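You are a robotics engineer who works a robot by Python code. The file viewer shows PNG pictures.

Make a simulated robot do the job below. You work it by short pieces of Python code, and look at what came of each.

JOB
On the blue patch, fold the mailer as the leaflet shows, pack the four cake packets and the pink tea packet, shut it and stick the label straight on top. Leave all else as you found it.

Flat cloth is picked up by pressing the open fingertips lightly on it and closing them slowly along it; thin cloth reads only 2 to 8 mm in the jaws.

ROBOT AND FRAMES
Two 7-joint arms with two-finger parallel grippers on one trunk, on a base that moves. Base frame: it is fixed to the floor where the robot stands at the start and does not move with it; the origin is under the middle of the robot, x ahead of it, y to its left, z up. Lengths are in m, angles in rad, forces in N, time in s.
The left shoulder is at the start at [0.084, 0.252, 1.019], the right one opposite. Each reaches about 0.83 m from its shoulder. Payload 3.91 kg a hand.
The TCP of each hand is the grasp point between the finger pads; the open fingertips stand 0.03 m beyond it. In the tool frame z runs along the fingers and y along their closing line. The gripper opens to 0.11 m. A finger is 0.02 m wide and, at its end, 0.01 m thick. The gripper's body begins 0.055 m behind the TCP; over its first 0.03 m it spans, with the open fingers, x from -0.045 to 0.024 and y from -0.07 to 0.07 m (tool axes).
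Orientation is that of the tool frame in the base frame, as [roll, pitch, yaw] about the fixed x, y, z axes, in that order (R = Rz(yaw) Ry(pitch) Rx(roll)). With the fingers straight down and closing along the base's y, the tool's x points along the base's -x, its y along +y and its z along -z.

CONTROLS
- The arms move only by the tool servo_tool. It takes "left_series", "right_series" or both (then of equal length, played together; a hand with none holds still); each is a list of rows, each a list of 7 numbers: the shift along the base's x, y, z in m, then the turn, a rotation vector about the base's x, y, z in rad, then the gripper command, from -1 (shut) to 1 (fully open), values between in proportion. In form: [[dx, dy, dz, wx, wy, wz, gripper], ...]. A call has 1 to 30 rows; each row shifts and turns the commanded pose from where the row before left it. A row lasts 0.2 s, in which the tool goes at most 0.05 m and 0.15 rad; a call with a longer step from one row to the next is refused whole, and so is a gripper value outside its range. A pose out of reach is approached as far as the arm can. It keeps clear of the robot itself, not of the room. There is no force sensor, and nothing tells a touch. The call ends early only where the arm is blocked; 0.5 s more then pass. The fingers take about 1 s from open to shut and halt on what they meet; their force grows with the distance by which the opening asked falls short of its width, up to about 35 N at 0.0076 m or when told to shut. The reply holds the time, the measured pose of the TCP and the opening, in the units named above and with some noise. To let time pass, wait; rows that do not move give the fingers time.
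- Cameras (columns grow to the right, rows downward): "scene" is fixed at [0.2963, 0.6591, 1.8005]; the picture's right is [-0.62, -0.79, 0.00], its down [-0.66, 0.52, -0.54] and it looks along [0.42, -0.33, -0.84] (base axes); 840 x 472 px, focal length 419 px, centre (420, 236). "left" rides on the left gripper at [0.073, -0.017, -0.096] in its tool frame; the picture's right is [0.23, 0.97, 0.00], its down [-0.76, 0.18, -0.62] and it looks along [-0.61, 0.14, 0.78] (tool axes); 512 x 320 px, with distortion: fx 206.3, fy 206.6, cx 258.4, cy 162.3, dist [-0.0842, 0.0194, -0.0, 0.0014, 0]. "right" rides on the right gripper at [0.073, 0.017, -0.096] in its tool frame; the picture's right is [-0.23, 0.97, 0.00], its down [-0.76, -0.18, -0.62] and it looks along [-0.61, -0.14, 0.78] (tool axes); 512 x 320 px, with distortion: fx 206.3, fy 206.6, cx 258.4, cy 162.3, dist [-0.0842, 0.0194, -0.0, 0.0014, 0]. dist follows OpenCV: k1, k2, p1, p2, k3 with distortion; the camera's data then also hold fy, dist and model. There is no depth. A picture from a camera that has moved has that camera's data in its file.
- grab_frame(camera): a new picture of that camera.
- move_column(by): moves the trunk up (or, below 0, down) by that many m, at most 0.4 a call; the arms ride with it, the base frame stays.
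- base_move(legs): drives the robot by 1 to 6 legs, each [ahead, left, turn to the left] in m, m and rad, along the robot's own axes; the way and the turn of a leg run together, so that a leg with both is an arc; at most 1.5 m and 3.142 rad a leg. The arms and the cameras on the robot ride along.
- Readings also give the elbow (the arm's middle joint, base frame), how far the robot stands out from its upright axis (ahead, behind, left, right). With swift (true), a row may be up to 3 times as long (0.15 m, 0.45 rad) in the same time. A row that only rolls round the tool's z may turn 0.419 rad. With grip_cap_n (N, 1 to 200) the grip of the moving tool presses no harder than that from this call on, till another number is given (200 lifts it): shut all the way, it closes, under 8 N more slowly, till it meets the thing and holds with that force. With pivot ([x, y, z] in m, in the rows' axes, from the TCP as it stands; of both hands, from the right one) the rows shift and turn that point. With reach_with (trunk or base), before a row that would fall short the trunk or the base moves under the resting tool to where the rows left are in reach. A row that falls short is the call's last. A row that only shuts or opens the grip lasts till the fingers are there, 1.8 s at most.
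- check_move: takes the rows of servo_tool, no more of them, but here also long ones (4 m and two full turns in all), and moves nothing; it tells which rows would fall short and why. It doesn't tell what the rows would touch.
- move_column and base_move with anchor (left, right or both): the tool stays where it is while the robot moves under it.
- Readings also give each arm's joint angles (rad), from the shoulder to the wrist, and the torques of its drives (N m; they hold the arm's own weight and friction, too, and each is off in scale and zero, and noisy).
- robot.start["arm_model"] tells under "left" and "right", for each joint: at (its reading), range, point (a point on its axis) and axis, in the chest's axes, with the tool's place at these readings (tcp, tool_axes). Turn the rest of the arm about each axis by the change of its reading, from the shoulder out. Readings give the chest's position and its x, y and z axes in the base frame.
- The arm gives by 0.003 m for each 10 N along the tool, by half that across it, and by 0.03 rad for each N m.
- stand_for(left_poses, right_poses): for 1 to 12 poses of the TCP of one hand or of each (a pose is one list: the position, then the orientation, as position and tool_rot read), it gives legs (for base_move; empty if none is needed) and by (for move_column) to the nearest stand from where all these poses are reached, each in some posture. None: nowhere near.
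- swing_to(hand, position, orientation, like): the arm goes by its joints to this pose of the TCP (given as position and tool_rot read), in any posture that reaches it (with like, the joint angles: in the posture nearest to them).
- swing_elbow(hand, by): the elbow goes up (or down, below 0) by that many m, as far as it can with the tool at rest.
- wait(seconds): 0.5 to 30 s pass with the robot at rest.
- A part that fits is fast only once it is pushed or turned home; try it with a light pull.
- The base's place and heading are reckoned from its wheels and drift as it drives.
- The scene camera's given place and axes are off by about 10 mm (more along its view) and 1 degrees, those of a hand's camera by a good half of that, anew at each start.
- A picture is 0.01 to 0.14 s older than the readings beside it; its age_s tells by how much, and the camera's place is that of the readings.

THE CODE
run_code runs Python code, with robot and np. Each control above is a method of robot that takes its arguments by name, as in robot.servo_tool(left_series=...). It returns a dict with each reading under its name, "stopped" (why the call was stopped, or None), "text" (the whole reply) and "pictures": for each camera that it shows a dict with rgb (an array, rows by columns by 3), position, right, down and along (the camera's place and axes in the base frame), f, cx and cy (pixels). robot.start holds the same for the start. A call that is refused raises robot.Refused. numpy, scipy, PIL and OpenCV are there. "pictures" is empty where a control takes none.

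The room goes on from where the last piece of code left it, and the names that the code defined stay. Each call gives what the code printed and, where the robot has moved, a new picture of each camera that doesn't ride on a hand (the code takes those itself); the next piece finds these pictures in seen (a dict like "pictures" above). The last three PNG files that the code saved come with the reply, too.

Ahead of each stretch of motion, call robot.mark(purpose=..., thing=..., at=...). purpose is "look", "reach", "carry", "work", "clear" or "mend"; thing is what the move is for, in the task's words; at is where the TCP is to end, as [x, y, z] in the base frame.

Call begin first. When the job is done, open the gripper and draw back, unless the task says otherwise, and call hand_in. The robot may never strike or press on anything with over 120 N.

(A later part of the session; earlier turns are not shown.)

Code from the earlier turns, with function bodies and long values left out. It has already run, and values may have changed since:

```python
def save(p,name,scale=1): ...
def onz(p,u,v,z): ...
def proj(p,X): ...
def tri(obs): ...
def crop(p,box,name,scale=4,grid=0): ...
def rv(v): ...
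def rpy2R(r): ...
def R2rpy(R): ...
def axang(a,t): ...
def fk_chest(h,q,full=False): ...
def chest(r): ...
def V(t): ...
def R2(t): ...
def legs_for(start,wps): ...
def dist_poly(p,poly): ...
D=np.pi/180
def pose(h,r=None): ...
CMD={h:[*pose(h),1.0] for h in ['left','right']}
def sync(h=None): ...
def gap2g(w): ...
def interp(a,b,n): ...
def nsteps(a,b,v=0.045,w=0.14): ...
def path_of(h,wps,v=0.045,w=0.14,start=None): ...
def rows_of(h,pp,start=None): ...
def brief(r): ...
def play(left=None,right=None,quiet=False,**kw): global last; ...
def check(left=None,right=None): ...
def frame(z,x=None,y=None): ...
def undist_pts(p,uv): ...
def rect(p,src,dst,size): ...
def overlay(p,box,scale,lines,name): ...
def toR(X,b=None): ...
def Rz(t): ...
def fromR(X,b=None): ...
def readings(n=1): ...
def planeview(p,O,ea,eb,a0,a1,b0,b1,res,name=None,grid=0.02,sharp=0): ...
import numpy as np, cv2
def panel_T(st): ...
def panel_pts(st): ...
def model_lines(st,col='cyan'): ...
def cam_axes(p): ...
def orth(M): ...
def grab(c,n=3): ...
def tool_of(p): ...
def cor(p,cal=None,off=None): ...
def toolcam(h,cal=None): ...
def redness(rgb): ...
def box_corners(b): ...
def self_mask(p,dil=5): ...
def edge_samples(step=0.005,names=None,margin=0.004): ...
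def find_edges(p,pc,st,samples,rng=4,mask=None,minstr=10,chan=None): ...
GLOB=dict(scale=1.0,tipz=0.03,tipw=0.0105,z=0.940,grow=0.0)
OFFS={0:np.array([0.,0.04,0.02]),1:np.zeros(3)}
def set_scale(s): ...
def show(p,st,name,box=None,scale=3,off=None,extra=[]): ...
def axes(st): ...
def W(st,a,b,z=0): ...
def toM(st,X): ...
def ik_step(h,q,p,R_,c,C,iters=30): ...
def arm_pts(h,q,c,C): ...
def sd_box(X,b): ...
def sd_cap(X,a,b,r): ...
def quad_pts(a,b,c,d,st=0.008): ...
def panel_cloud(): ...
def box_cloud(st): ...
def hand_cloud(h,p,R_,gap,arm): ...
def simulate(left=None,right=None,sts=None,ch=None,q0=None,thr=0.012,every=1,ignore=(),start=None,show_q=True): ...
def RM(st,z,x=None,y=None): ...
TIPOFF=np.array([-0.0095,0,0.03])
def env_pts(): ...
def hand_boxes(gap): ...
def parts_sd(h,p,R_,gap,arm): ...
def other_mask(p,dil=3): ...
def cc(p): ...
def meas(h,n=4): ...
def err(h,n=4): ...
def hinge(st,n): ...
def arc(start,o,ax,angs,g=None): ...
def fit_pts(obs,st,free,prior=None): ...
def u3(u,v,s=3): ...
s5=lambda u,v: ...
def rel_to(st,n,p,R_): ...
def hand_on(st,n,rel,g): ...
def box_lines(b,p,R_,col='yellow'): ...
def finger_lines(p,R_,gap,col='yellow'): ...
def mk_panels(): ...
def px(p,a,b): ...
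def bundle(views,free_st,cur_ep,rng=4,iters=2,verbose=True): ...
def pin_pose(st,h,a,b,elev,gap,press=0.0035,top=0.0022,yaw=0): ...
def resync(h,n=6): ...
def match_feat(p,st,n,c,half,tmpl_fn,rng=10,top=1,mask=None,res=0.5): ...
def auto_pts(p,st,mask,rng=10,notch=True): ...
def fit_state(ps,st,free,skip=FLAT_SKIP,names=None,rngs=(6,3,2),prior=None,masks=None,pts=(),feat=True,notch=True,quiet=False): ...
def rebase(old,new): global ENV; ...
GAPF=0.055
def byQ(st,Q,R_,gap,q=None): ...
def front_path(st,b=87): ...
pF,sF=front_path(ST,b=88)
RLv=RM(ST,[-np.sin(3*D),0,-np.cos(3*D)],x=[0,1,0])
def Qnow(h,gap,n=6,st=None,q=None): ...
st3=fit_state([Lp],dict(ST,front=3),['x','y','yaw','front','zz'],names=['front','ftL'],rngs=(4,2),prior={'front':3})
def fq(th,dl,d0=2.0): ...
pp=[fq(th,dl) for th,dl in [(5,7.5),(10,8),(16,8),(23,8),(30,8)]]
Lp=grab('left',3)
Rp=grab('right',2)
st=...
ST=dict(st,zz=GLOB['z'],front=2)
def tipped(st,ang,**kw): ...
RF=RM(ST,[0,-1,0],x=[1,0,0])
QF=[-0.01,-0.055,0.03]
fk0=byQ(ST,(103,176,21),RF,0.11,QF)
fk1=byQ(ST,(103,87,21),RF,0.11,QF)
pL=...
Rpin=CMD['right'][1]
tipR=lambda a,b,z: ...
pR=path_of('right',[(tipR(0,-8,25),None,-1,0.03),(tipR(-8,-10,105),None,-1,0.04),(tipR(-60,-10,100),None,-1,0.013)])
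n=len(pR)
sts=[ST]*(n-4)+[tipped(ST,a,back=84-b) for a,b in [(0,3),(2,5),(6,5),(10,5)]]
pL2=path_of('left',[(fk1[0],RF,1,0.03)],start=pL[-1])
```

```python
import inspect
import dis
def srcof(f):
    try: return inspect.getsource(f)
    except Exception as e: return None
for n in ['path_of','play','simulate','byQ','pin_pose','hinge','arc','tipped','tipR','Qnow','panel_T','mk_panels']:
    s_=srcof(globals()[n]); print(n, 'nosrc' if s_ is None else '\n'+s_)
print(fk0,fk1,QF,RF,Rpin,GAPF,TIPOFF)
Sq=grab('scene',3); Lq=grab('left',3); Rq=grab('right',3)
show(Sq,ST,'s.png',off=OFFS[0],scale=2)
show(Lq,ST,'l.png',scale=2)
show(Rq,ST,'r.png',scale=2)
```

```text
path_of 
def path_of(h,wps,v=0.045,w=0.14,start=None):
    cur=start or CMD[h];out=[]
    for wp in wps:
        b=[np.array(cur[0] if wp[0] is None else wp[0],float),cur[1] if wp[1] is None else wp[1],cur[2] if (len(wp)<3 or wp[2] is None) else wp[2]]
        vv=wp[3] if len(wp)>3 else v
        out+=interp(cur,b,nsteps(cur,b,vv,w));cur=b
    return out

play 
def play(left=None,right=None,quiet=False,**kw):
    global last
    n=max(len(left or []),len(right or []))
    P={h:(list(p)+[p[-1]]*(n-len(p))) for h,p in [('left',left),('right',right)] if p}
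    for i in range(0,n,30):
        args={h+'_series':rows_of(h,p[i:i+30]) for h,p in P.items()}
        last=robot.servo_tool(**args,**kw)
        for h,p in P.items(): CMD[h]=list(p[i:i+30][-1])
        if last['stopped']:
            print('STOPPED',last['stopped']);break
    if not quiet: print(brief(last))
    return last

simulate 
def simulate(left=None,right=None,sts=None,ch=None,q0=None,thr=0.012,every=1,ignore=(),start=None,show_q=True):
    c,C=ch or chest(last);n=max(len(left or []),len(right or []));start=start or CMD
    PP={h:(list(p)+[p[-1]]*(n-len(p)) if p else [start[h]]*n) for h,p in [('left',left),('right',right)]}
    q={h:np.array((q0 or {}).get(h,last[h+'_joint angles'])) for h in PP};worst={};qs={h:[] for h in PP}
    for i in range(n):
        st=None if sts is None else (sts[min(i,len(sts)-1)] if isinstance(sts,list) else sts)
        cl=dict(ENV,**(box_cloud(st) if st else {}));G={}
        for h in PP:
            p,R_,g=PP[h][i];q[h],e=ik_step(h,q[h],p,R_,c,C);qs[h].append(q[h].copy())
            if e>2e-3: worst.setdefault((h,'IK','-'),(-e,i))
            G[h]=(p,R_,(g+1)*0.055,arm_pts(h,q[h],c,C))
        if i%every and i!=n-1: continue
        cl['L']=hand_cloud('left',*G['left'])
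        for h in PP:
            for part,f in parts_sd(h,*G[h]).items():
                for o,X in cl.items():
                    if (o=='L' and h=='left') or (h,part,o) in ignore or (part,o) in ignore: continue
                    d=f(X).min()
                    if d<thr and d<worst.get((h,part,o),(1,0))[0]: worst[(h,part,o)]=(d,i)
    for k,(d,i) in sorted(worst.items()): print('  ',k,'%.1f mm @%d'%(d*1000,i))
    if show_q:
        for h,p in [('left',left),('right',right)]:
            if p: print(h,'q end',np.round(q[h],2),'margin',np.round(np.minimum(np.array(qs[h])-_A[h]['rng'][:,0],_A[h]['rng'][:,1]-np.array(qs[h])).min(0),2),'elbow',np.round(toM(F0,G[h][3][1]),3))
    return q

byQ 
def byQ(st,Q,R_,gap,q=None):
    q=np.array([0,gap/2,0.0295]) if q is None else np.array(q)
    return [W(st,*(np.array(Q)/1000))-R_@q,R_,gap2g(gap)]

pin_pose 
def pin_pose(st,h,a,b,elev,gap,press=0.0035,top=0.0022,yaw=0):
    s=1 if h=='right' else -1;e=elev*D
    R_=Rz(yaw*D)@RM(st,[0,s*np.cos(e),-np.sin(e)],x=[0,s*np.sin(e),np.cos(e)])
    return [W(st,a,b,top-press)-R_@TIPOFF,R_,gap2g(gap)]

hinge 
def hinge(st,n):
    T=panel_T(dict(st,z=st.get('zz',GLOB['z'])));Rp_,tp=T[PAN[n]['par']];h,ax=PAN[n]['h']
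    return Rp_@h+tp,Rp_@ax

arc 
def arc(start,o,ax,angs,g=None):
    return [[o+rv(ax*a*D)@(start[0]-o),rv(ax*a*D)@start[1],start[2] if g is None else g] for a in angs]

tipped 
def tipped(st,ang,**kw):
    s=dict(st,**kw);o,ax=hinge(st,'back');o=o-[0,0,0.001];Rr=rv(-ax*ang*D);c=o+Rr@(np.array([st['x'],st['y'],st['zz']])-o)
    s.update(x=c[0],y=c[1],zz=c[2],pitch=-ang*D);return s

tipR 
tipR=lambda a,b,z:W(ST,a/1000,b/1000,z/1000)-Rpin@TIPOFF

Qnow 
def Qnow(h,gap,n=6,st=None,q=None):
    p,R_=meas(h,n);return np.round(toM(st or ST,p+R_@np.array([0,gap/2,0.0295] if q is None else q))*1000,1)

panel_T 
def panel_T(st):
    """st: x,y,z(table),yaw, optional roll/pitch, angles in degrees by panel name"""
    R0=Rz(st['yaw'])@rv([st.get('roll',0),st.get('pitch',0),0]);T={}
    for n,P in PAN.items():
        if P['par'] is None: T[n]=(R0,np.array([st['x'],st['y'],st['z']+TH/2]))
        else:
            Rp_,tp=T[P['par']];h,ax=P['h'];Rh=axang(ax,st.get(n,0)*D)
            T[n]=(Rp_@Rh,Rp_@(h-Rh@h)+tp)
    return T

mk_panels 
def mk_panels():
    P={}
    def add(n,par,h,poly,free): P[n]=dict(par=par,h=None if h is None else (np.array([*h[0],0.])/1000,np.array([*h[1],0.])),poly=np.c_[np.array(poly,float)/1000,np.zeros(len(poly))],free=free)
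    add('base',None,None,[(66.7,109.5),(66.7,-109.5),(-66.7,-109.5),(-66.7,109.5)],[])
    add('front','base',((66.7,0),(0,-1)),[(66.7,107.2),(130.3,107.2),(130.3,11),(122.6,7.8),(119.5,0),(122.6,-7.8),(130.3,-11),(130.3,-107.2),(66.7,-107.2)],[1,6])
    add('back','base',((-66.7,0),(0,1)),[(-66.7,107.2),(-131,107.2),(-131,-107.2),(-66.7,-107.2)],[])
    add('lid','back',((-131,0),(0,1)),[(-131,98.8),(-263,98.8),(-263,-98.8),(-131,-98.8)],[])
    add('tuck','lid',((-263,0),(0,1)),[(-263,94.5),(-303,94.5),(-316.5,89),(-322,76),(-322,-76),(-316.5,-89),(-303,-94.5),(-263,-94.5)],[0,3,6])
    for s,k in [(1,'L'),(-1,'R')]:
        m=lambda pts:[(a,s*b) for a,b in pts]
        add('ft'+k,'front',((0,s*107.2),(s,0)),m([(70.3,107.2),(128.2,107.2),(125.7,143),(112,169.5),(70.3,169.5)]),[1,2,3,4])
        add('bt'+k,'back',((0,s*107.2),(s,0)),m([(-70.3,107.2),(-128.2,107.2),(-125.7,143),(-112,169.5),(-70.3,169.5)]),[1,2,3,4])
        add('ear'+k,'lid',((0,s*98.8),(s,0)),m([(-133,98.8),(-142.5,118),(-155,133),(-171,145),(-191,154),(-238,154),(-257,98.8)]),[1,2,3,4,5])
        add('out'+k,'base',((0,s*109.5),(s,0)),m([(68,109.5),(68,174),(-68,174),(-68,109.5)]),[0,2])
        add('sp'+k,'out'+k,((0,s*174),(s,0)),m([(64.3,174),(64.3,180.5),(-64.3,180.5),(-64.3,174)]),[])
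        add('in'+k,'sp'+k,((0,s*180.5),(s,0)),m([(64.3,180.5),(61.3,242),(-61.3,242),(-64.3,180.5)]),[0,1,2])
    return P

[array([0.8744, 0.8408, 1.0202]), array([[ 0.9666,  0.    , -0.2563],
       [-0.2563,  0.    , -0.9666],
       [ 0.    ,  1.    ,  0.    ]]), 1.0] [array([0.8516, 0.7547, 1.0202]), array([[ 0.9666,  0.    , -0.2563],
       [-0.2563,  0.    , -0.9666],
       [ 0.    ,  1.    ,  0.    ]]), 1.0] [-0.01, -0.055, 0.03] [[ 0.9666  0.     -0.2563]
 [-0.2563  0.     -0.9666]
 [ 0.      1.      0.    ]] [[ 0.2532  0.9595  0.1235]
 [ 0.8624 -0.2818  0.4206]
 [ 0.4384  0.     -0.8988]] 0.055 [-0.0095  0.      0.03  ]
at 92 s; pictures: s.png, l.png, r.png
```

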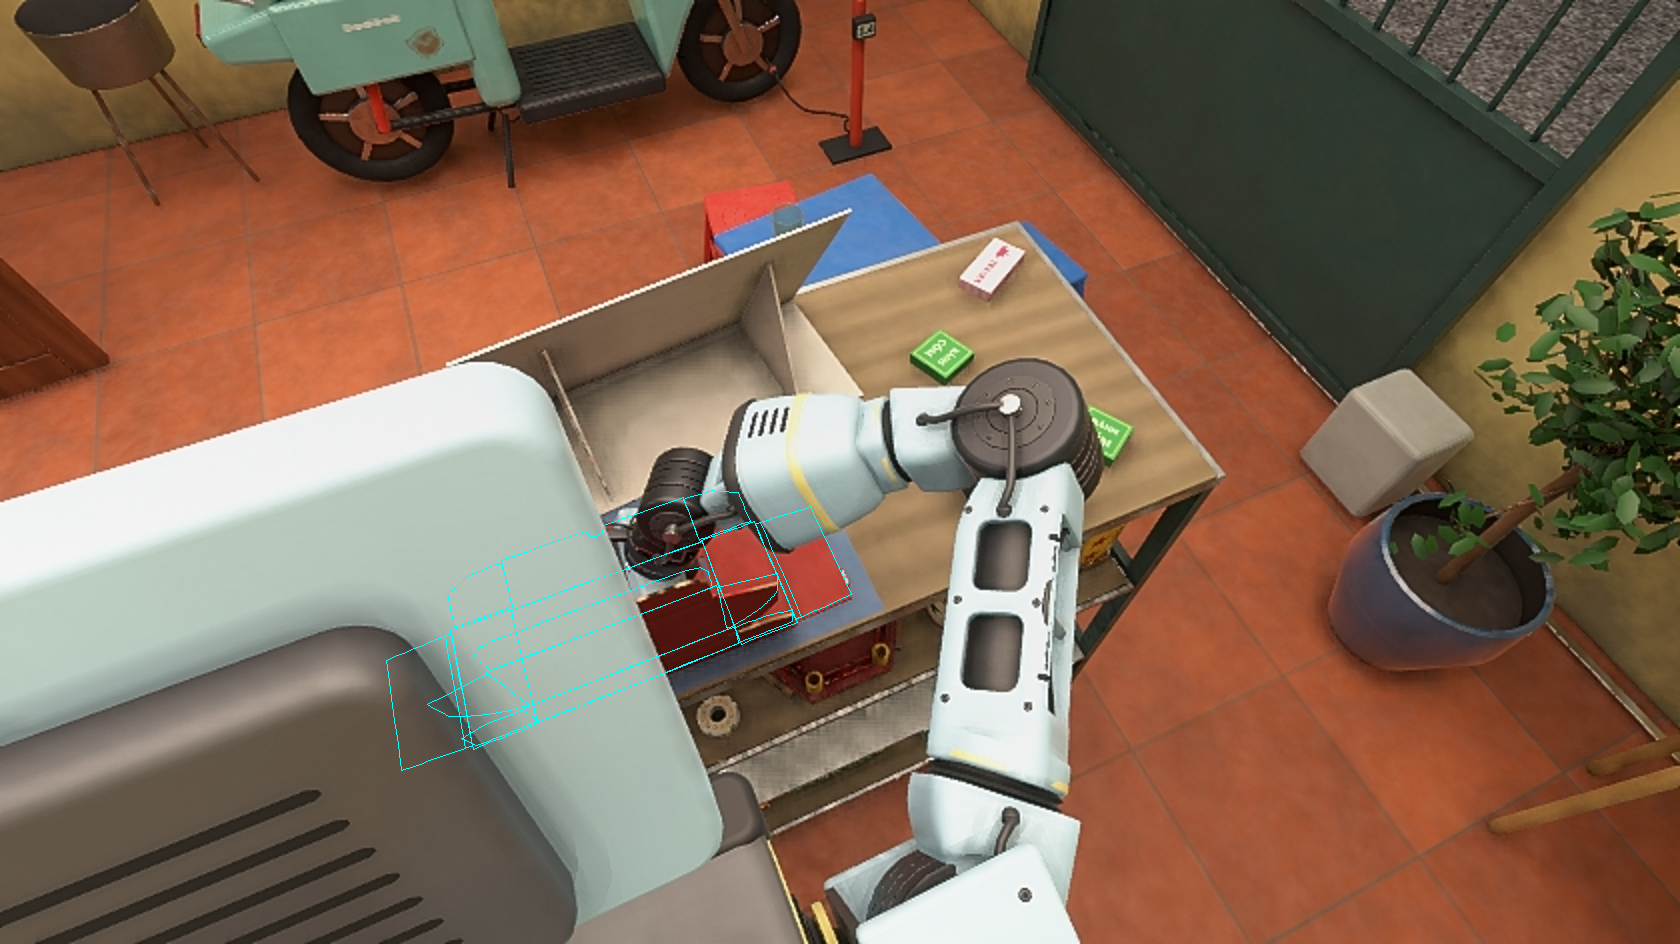

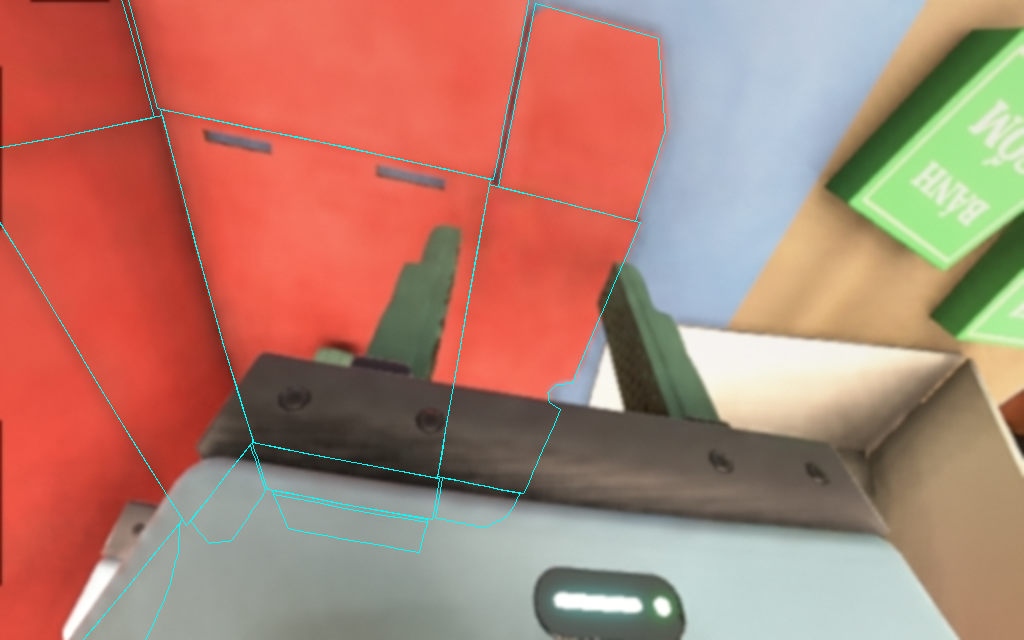

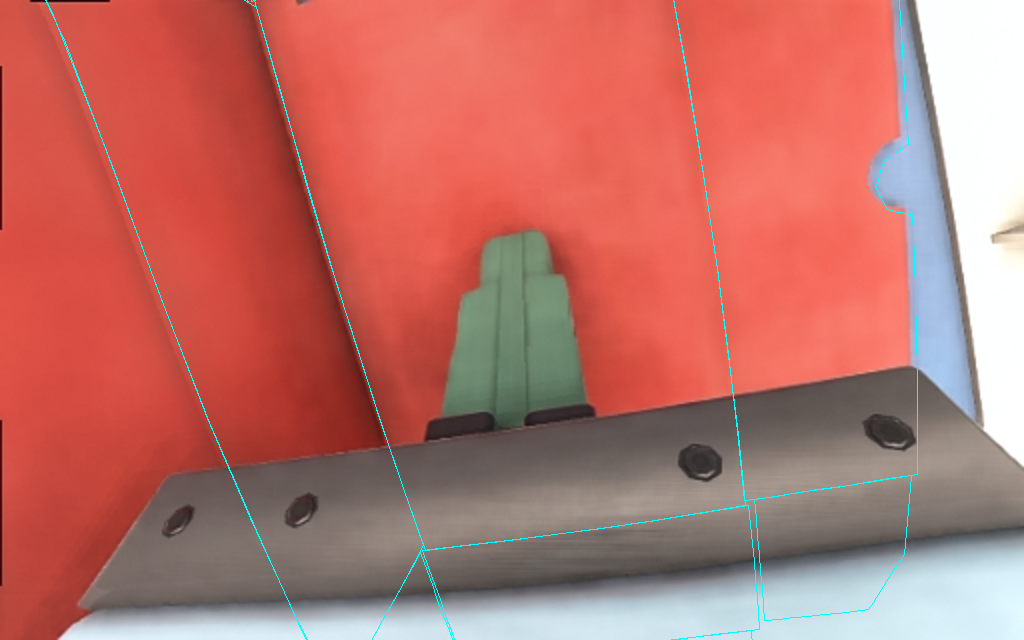

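```python
for i,w in enumerate(pL): print(i,np.round(toM(ST,w[0])*1000),np.round(w[1][:,2],2),round(float(w[2]),2))
for i,w in enumerate(pR): print(i,np.round(toM(ST,w[0])*1000),np.round(w[1][:,2],2),round(float(w[2]),2))
for i,w in enumerate(pL2): print(i,np.round(toM(ST,w[0])*1000),np.round(w[1][:,2],2),round(float(w[2]),2))
q=simulate(pL,None,ST)
```

```text
0 [89. 95. 65.] [-0.04 -0.05 -1.  ] 0.06
1 [ 89. 103.  69.] [-0.03 -0.12 -0.99] 0.11
2 [ 89. 111.  74.] [-0.03 -0.19 -0.98] 0.17
3 [ 89. 119.  78.] [-0.04 -0.26 -0.97] 0.23
4 [ 90. 126.  82.] [-0.05 -0.32 -0.95] 0.28
5 [ 90. 134.  86.] [-0.07 -0.38 -0.92] 0.34
6 [ 90. 142.  91.] [-0.1  -0.44 -0.89] 0.4
7 [ 90. 150.  95.] [-0.13 -0.49 -0.86] 0.45
8 [ 93. 156.  95.] [-0.12 -0.59 -0.8 ] 0.52
9 [ 95. 162.  94.] [-0.11 -0.68 -0.72] 0.58
10 [ 98. 169.  94.] [-0.11 -0.76 -0.64] 0.64
11 [100. 175.  93.] [-0.12 -0.83 -0.54] 0.7
12 [103. 181.  93.] [-0.14 -0.89 -0.44] 0.76
13 [105. 187.  92.] [-0.16 -0.93 -0.33] 0.82
14 [108. 194.  92.] [-0.19 -0.96 -0.22] 0.88
15 [110. 200.  91.] [-0.22 -0.97 -0.11] 0.94
16 [113. 206.  91.] [-0.26 -0.97 -0.  ] 1.0
17 [113. 206.  76.] [-0.26 -0.97  0.  ] 1.0
0 [ -0. -13.  56.] [ 0.12  0.42 -0.9 ] -1.0
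1 [ -3. -13.  83.] [ 0.12  0.42 -0.9 ] -1.0
2 [ -5. -14. 109.] [ 0.12  0.42 -0.9 ] -1.0
3 [ -8. -15. 136.] [ 0.12  0.42 -0.9 ] -1.0
4 [-19. -15. 135.] [ 0.12  0.42 -0.9 ] -1.0
5 [-29. -15. 134.] [ 0.12  0.42 -0.9 ] -1.0
6 [-39. -15. 133.] [ 0.12  0.42 -0.9 ] -1.0
7 [-50. -15. 132.] [ 0.12  0.42 -0.9 ] -1.0
8 [-60. -15. 131.] [ 0.12  0.42 -0.9 ] -1.0
0 [113. 176.  76.] [-0.26 -0.97  0.  ] 1.0
1 [113. 147.  76.] [-0.26 -0.97  0.  ] 1.0
2 [113. 117.  76.] [-0.26 -0.97  0.  ] 1.0
   ('left', 'body', 'table') 6.0 mm @17
   ('left', 'fingers', 'table') 4.0 mm @17
   ('right', 'body', 'back') 4.9 mm @0
   ('right', 'body', 'lid') 4.5 mm @0
   ('right', 'fingers', 'base') -3.5 mm @0
   ('right', 'fingers', 'table') -0.8 mm @0
left q end [ 1.08  0.46 -0.74  1.16 -0.79  1.21  0.05] margin [1.17 0.5  1.   0.98 1.29 0.5  0.49] elbow [-0.177  0.629  0.082]
at 92 s; pictures: none, as the robot has not moved
```

```python
robot.mark(purpose='reach',thing='mailer front wall',at=[float(v) for v in fk0[0]])
pRd=[list(CMD['right'])]*9+pR
play(pL,pRd)
Sq=grab('scene',3); Lq=grab('left',3); Rq=grab('right',3)
stt=tipped(ST,10)
show(Sq,stt,'s.png',off=OFFS[0],box=(280,200,480,360),scale=5)
show(Lq,stt,'l.png',scale=2)
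show(Rq,stt,'r.png',scale=2)
```

```text
t=96.3 stopped=None
 left p=[0.8736 0.8423 1.0175] err(mm)=[-0.8  1.5 -2.7] rot_err=[-0.003  0.003  0.002] gap=0.1102 q=[ 1.07  0.46 -0.74  1.15 -0.79  1.22  0.04] tq=[12.9  1.8  6.5  5.   1.2 -0.1  0. ]
 right p=[0.6516 0.6698 1.0762] err(mm)=[ 1.  -2.1  0.9] rot_err=[-0.001 -0.001  0.   ] gap=0.0002 q=[ 2.37  0.8  -2.12  2.19 -1.19  0.82 -0.35] tq=[13.8 -4.5  6.7 -3.3  0.2 -0.5 -0.3]
 left joints allow a turn about the tool's z of: [3.142, -3.665] | right joints allow a turn about the tool's z of: [3.665, -2.618]
at 96 s; pictures: scene, s.png, l.png, r.png
```

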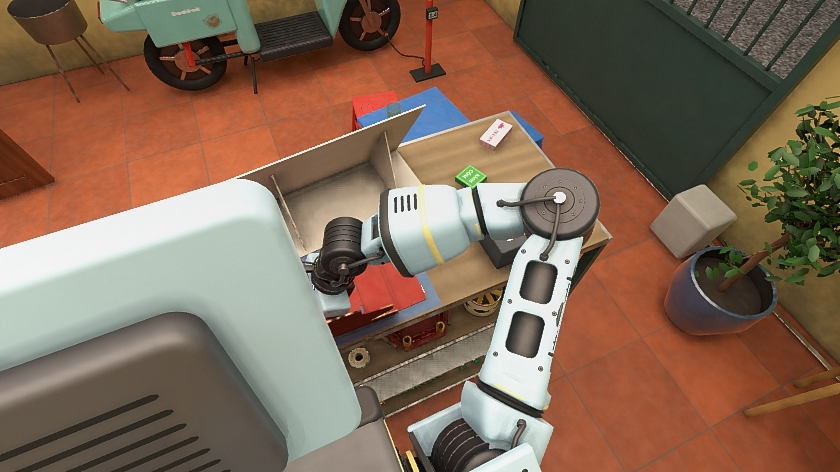

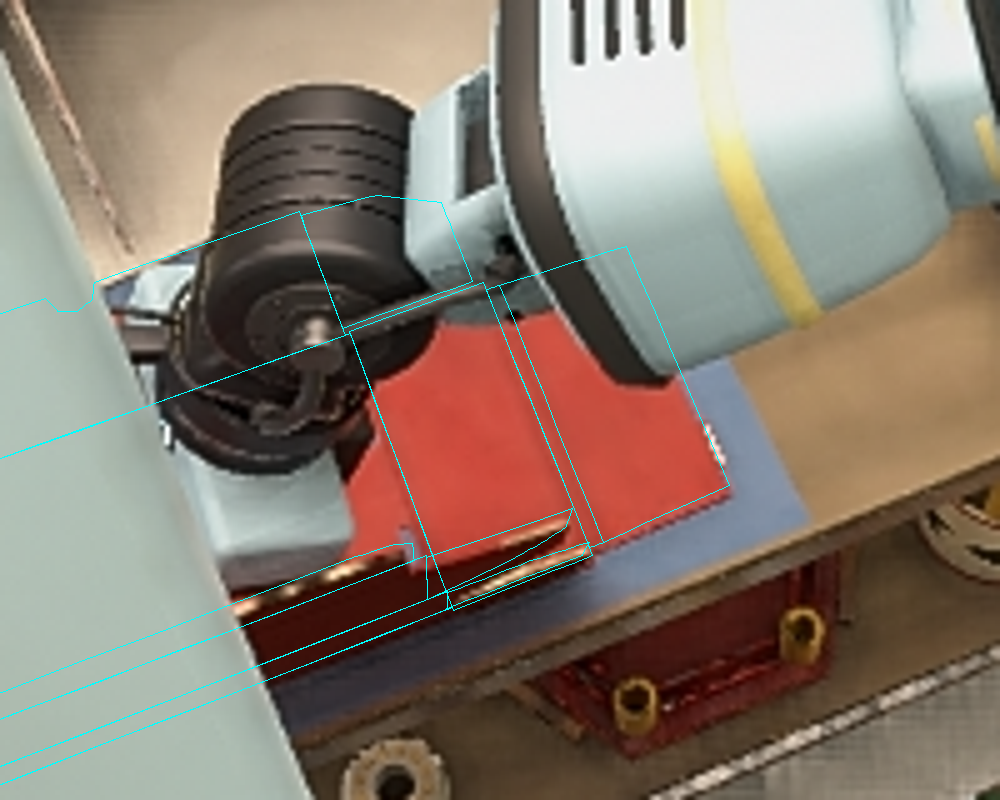

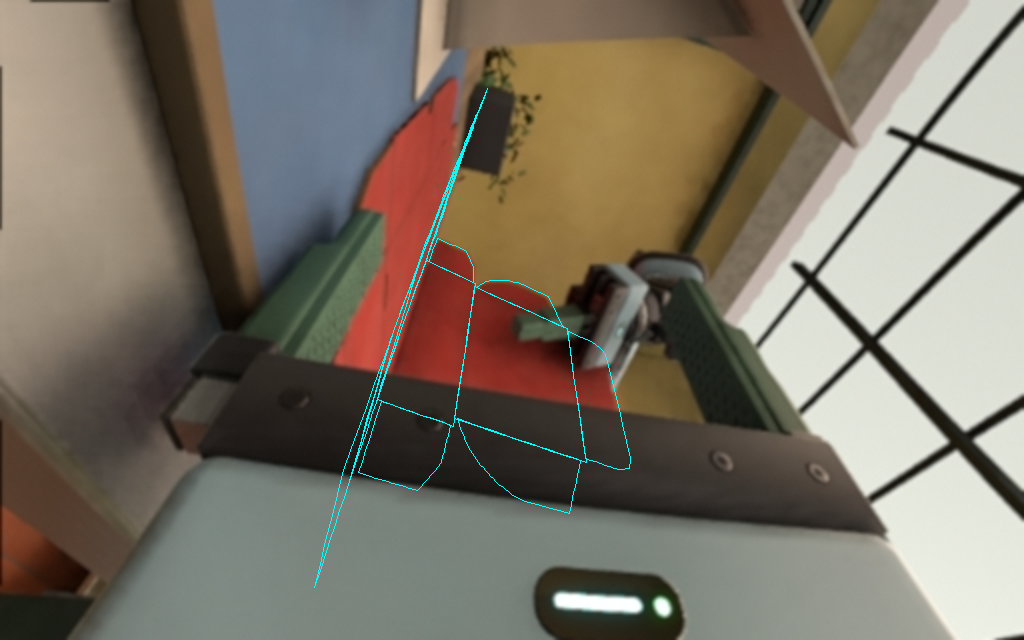

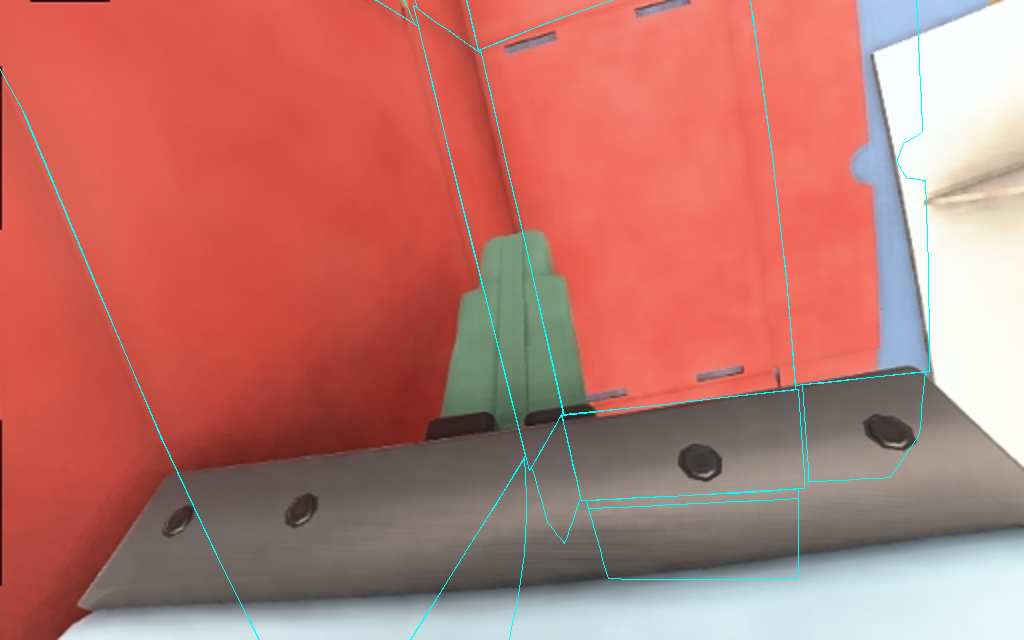

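```python
save(Rq['rgb'],'r0.png') if False else None
s1=dict(ST,back=74)
show(Rq,s1,'r.png',scale=2); show(Lq,s1,'l.png',scale=2); show(Sq,s1,'s.png',off=OFFS[0],box=(280,200,480,360),scale=5)
```

```text
at 96 s; pictures: r.png, l.png, s.png
```

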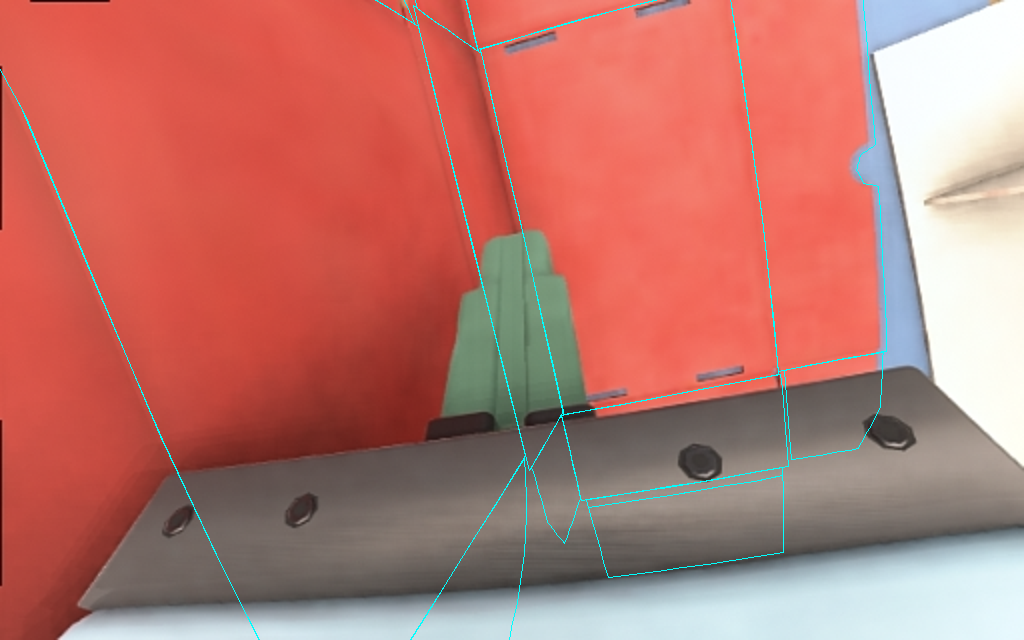

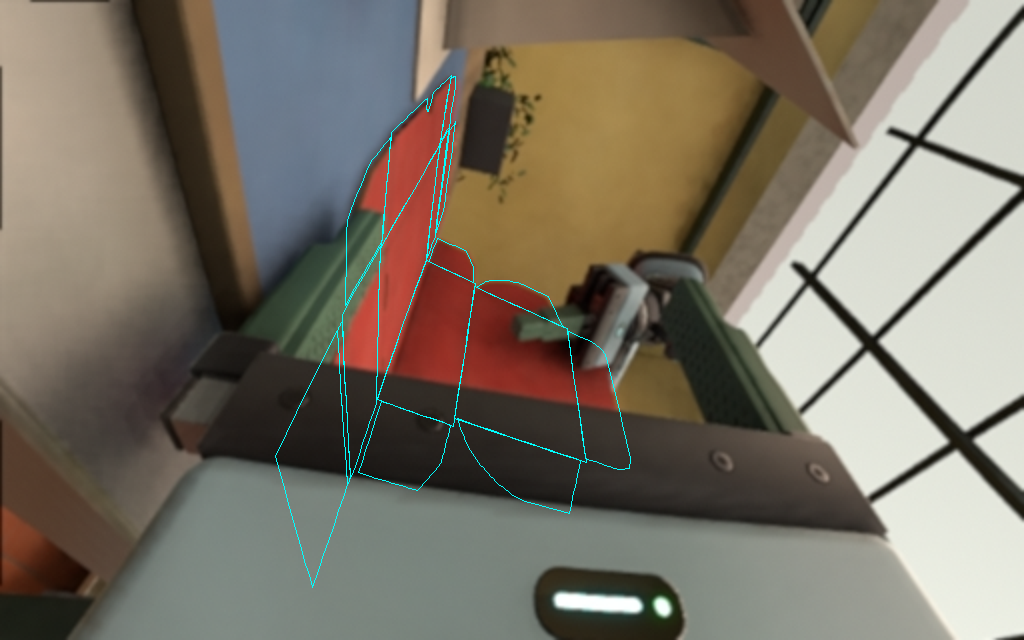

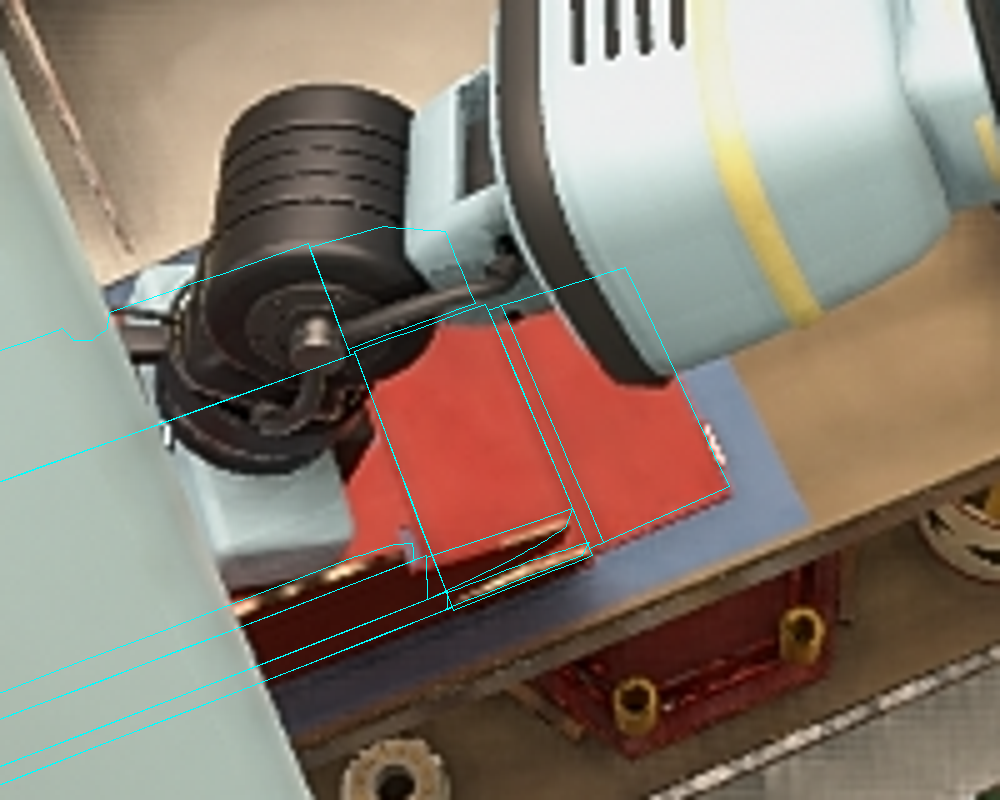

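```python
s2=fit_state([Lq,Rq],s1,['x','y','yaw','pitch','front','back','lid'],prior={'pitch':0.03,'front':3})
show(Rq,s2,'r.png',scale=2); show(Lq,s2,'l.png',box=(150,20,350,280),scale=4); 
crop(Lq,(150,20,350,280),4,'l2.png') if False else None
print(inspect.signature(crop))
print(toM(ST,[s2['x'],s2['y'],s2['zz']])*1000)
```

```text
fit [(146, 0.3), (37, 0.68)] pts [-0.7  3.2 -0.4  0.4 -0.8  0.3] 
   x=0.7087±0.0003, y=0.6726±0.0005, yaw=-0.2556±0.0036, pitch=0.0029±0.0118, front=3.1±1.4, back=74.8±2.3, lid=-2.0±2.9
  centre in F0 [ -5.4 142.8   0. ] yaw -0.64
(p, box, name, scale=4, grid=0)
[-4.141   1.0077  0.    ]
at 96 s; pictures: r.png, l.png
```

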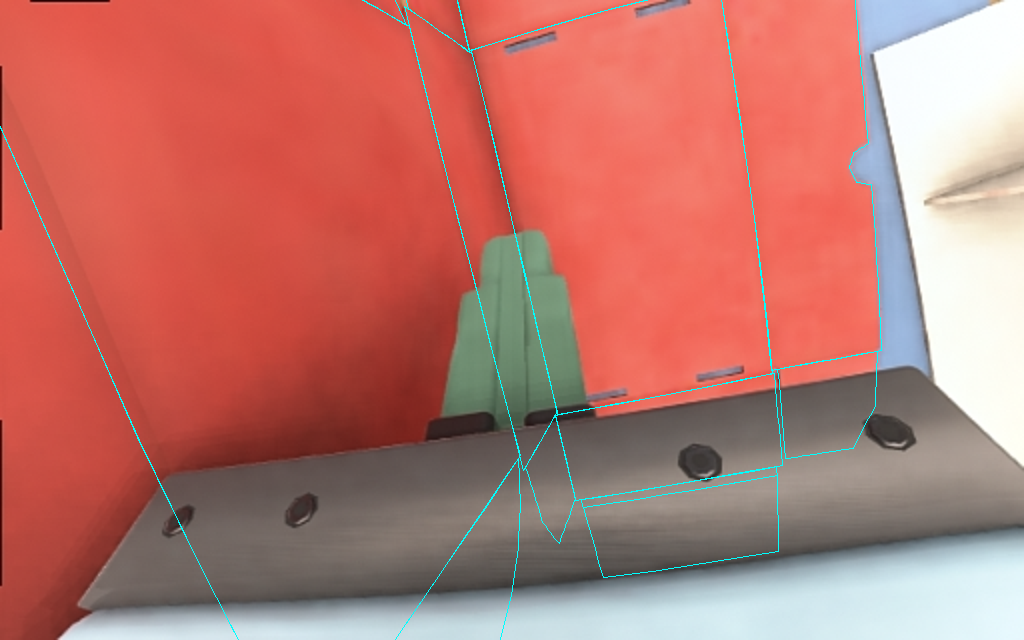

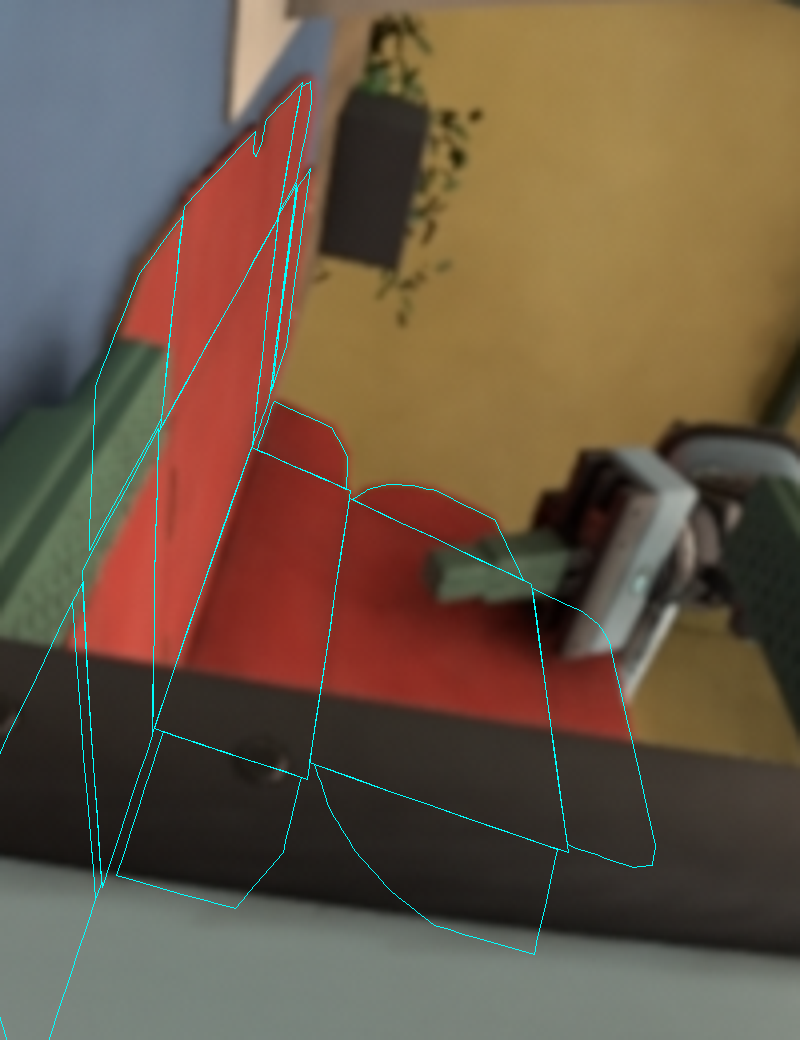

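```python
tg=CMD['right'][0]+W(ST,-0.04,0,0)-W(ST,0,0,0)
pR=path_of('right',[(tg,None,None,0.012)])
simulate(None,pR,None)
robot.mark(purpose='work',thing='mailer (tip it to get under the front wall)',at=[float(v) for v in tg])
play(None,pR)
Sq=grab('scene',3); Lq=grab('left',3); Rq=grab('right',3)
s1=dict(s2,back=64,pitch=0)
show(Rq,s1,'r.png',scale=2); show(Lq,s1,'l.png',box=(150,20,350,280),scale=4); 
```

```text
('left', 'body', 'table') 6.0 mm @0
   ('left', 'fingers', 'table') 4.0 mm @0
right q end [ 2.42  0.83 -2.14  2.33 -1.27  0.78 -0.22] margin [0.54 1.21 0.42 0.18 1.59 1.2  2.69] elbow [-0.192 -0.234  0.4  ]
t=97.6 stopped=None
 left p=[0.874  0.8418 1.0172] err(mm)=[-0.4  1.  -3. ] rot_err=[0.001 0.002 0.001] gap=0.1102 q=[ 1.07  0.46 -0.74  1.15 -0.79  1.22  0.04] tq=[12.4  2.2  7.1  5.1  1.2 -0.  -0.1]
 right p=[0.6124 0.6835 1.0736] err(mm)=[ 0.5  1.4 -1.7] rot_err=[-0.001 -0.     0.001] gap=0.0002 q=[ 2.41  0.83 -2.13  2.34 -1.28  0.78 -0.2 ] tq=[13.5 -4.2  6.3 -2.7  0.1 -0.5 -0.2]
 right joints allow a turn about the tool's z of: [3.491, -2.793]
at 98 s; pictures: scene, r.png, l.png
```

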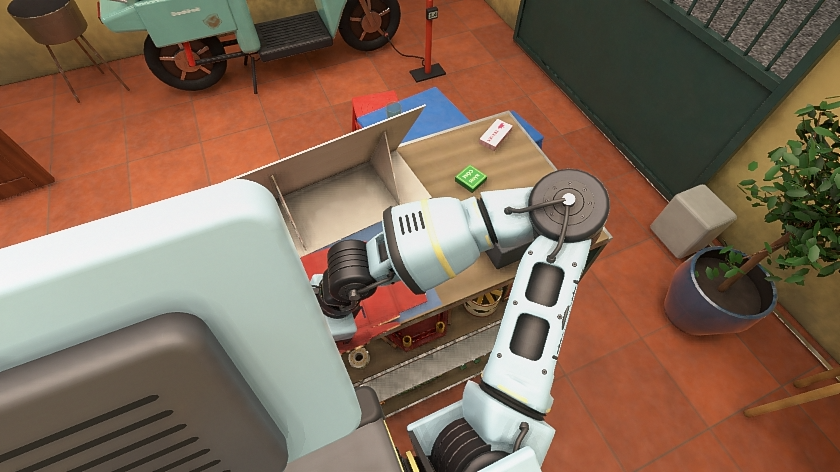

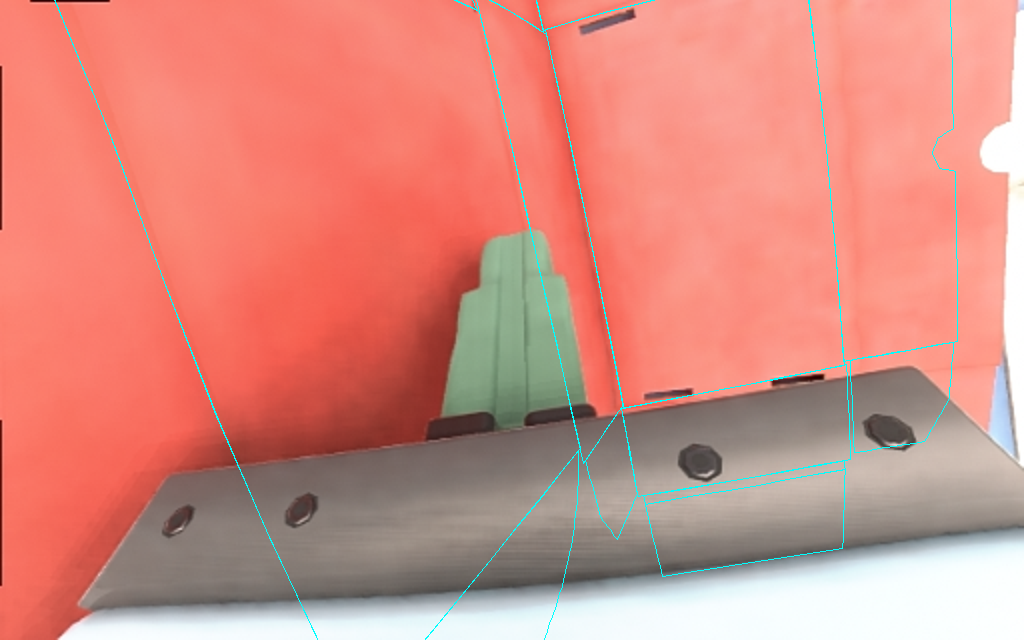

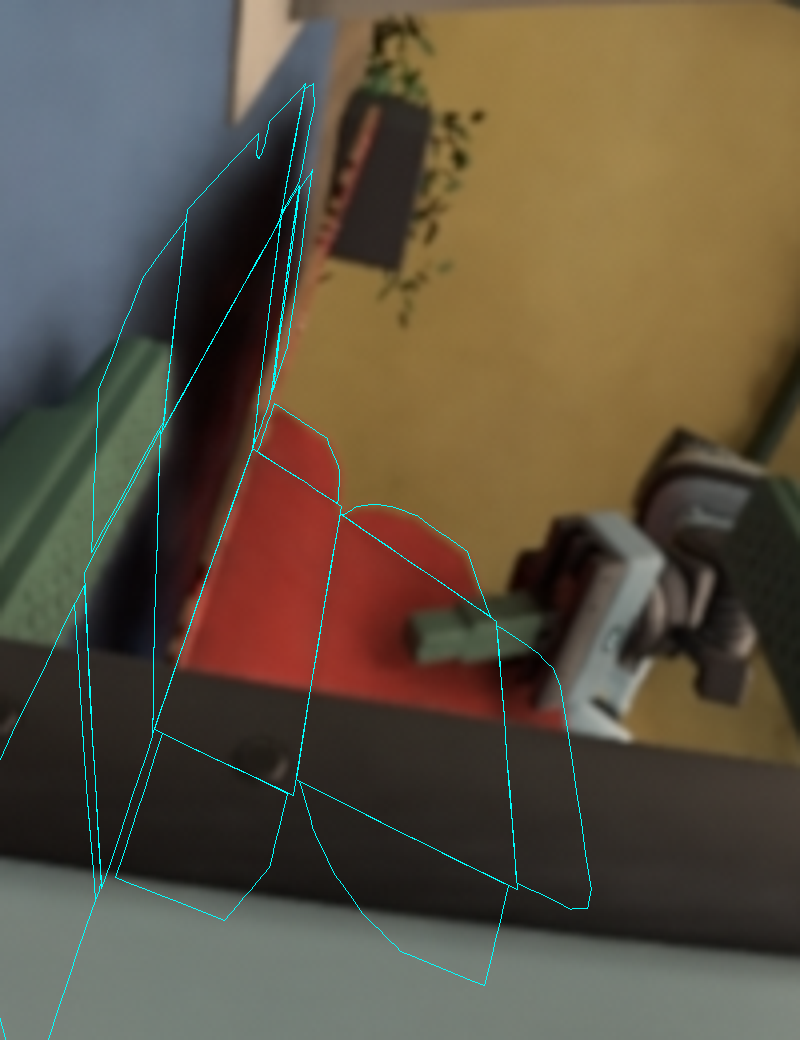

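```python
s3=fit_state([Rq],tipped(dict(s2,pitch=0),12,back=76,lid=0,front=1),['x','y','zz','yaw','pitch','back'],prior={'pitch':0.06,'zz':0.006},rngs=(10,4,2))
show(Rq,s3,'r.png',scale=2); show(Lq,s3,'l.png',box=(150,20,350,280),scale=4)
T=panel_T(dict(s3,z=s3['zz']))
for n,ab in [('front',(103,87)),('front',(123,87)),('ftL',(103,165)),('ftL',(110,165)),('base',(-65.6,0)),('inL',(60,238))]:
    print(n,np.round(toM(ST,T[n][0]@np.array([ab[0]/1000,ab[1]/1000,0])+T[n][1])*1000,1))
print(Qnow('left',0.11,q=QF))
simulate(pL2,None,s3)
```

```text
fit [] pts [-0. -0.] 
   x=0.7073±0.0095, y=0.6710±0.0024, zz=0.9578±0.0060, yaw=-0.2553±0.0882, pitch=-0.2097±0.0599, back=76.0±30.0
  centre in F0 [ -6.3 140.9  13.6] yaw -0.63
front [95.2 86.5 36.6]
front [114.7  86.6  41.2]
ftL [ 94.9 164.5  36.6]
ftL [101.8 164.5  38.2]
base [-69.2  -1.1   0.9]
inL [ 52.7 237.3  27.1]
[103.2 177.9  19. ]
   ('left', 'body', 'ftL') 5.8 mm @2
   ('left', 'body', 'table') 6.0 mm @0
   ('left', 'fingers', 'table') 4.0 mm @0
   ('right', 'body', 'lid') -3.2 mm @0
   ('right', 'body', 'tuck') -11.2 mm @0
   ('right', 'fingers', 'lid') 7.0 mm @0
left q end [ 1.1   0.32 -0.8   1.16 -0.87  1.07  0.08] margin [1.87 0.72 1.76 1.12 2.   0.84 2.92] elbow [-0.162  0.581  0.076]
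at 98 s; pictures: r.png, l.png
```

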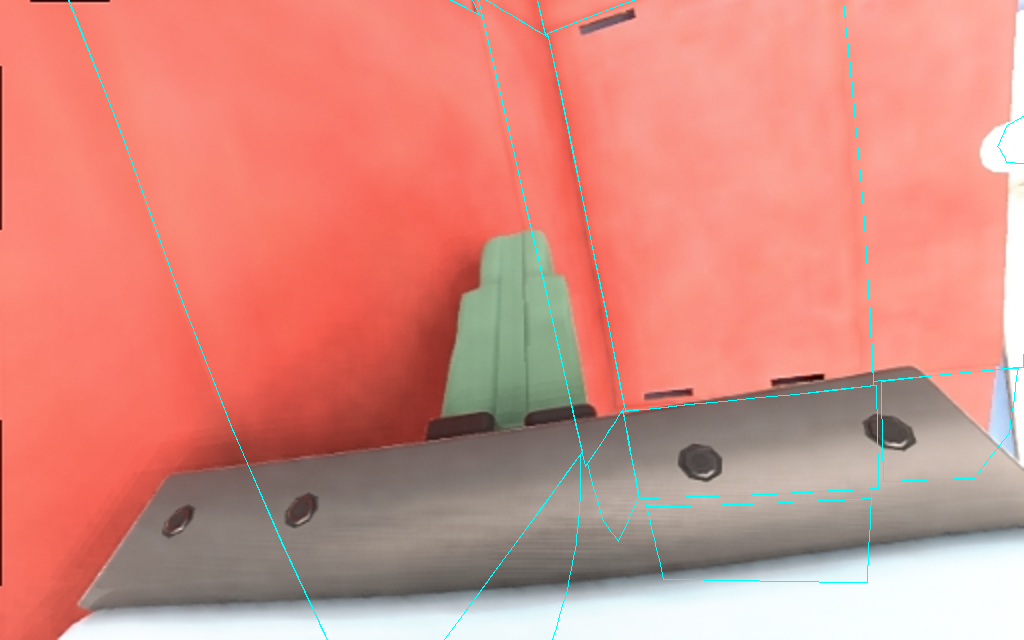

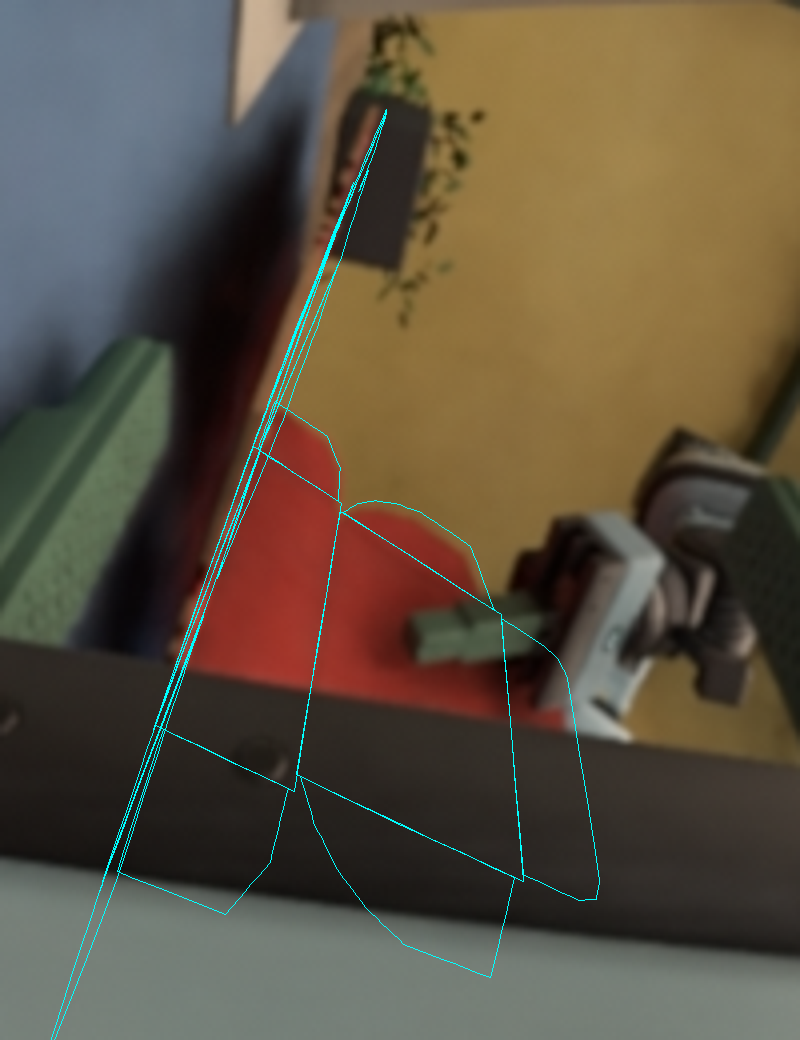

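```python
ST1=dict(ST,x=s2['x'],y=s2['y'],yaw=s2['yaw'])
RV=RM(ST1,[0,0,-1],x=[1,0,0])
def vpin(st,a,b,press,gap=0.11,R_=None): 
    return [W(st,a/1000,b/1000,0.0022+0.03-press/1000),RV if R_ is None else R_,gap2g(gap)]
pinR=vpin(ST1,2,-15,5)
m=interp(CMD['right'],pinR,2)[0]
pR=path_of('right',[(W(ST1,-0.03,-0.015,0.125),m[1],0.0),(W(ST1,0.002,-0.015,0.075),RV,1.0),(pinR[0]+[0,0,0.015],RV,1,0.02),(pinR[0],RV,1,0.008)])
pRd=[list(CMD['right'])]*3+pR
print(len(pRd))
q=simulate(pL2,pRd,dict(ST1,front=10))
check(pL2,pRd)
# fold path
def fold_front(st,r0,angs,b=87):
    out=[]
    for t in angs:
        th=t*D
        # contact corner: upper inner corner of the finger below 90 deg, lower inner above
        n=np.array([np.sin(th),-np.cos(th)]);u=np.array([np.cos(th),np.sin(th)])
        r=np.interp(t,[25,60,90,140],[r0,50,52,52])
        c=np.array([65.6,1.1])+r*u+1.1*n
        if t>90: c=c+np.array([0,10.])*min(1,(t-90)/5) - u*0*10
        out.append(byQ(st,(c[0],b,c[1]),RF,0.11,QF))
    return out
for t,w in zip([30,45,60,75,90,105,120,130,137],fold_front(ST1,44,[30,45,60,75,90,105,120,130,137])): print(t,np.round(toM(ST1,w[0]+w[1]@QF)*1000,1))
```

```text
19
   ('left', 'body', 'ftL') 4.0 mm @2
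   ('left', 'body', 'table') 6.0 mm @0
   ('left', 'fingers', 'front') -0.4 mm @2
   ('left', 'fingers', 'ftL') -5.0 mm @2
   ('left', 'fingers', 'table') 4.0 mm @0
   ('right', 'body', 'earR') 3.7 mm @0
   ('right', 'body', 'lid') -16.9 mm @0
   ('right', 'body', 'tuck') -38.4 mm @3
   ('right', 'cam', 'tuck') -9.7 mm @0
   ('right', 'fingers', 'base') -3.8 mm @18
   ('right', 'fingers', 'lid') -6.0 mm @5
   ('right', 'fingers', 'table') -1.6 mm @18
   ('right', 'fingers', 'tuck') 4.6 mm @0
   ('right', 'wrist', 'tuck') 0.8 mm @3
left q end [ 1.1   0.32 -0.8   1.16 -0.87  1.07  0.08] margin [1.87 0.72 1.76 1.12 2.   0.84 2.92] elbow [-0.162  0.581  0.076]
right q end [ 2.34  0.3  -2.41  1.86 -1.2   0.84  1.23] margin [0.48 0.7  0.16 0.18 1.56 1.08 1.77] elbow [-0.11  -0.085  0.414]
30 [105.   87.   22.6]
45 [99.9 87.  33.9]
60 [91.6 87.  43.9]
75 [79.9 87.  50.1]
90 [66.7 87.  53.1]
105 [53.2 87.  61.6]
120 [40.6 87.  56.7]
130 [33.  87.  51.6]
137 [28.3 87.  47.4]
at 98 s; pictures: scene
```

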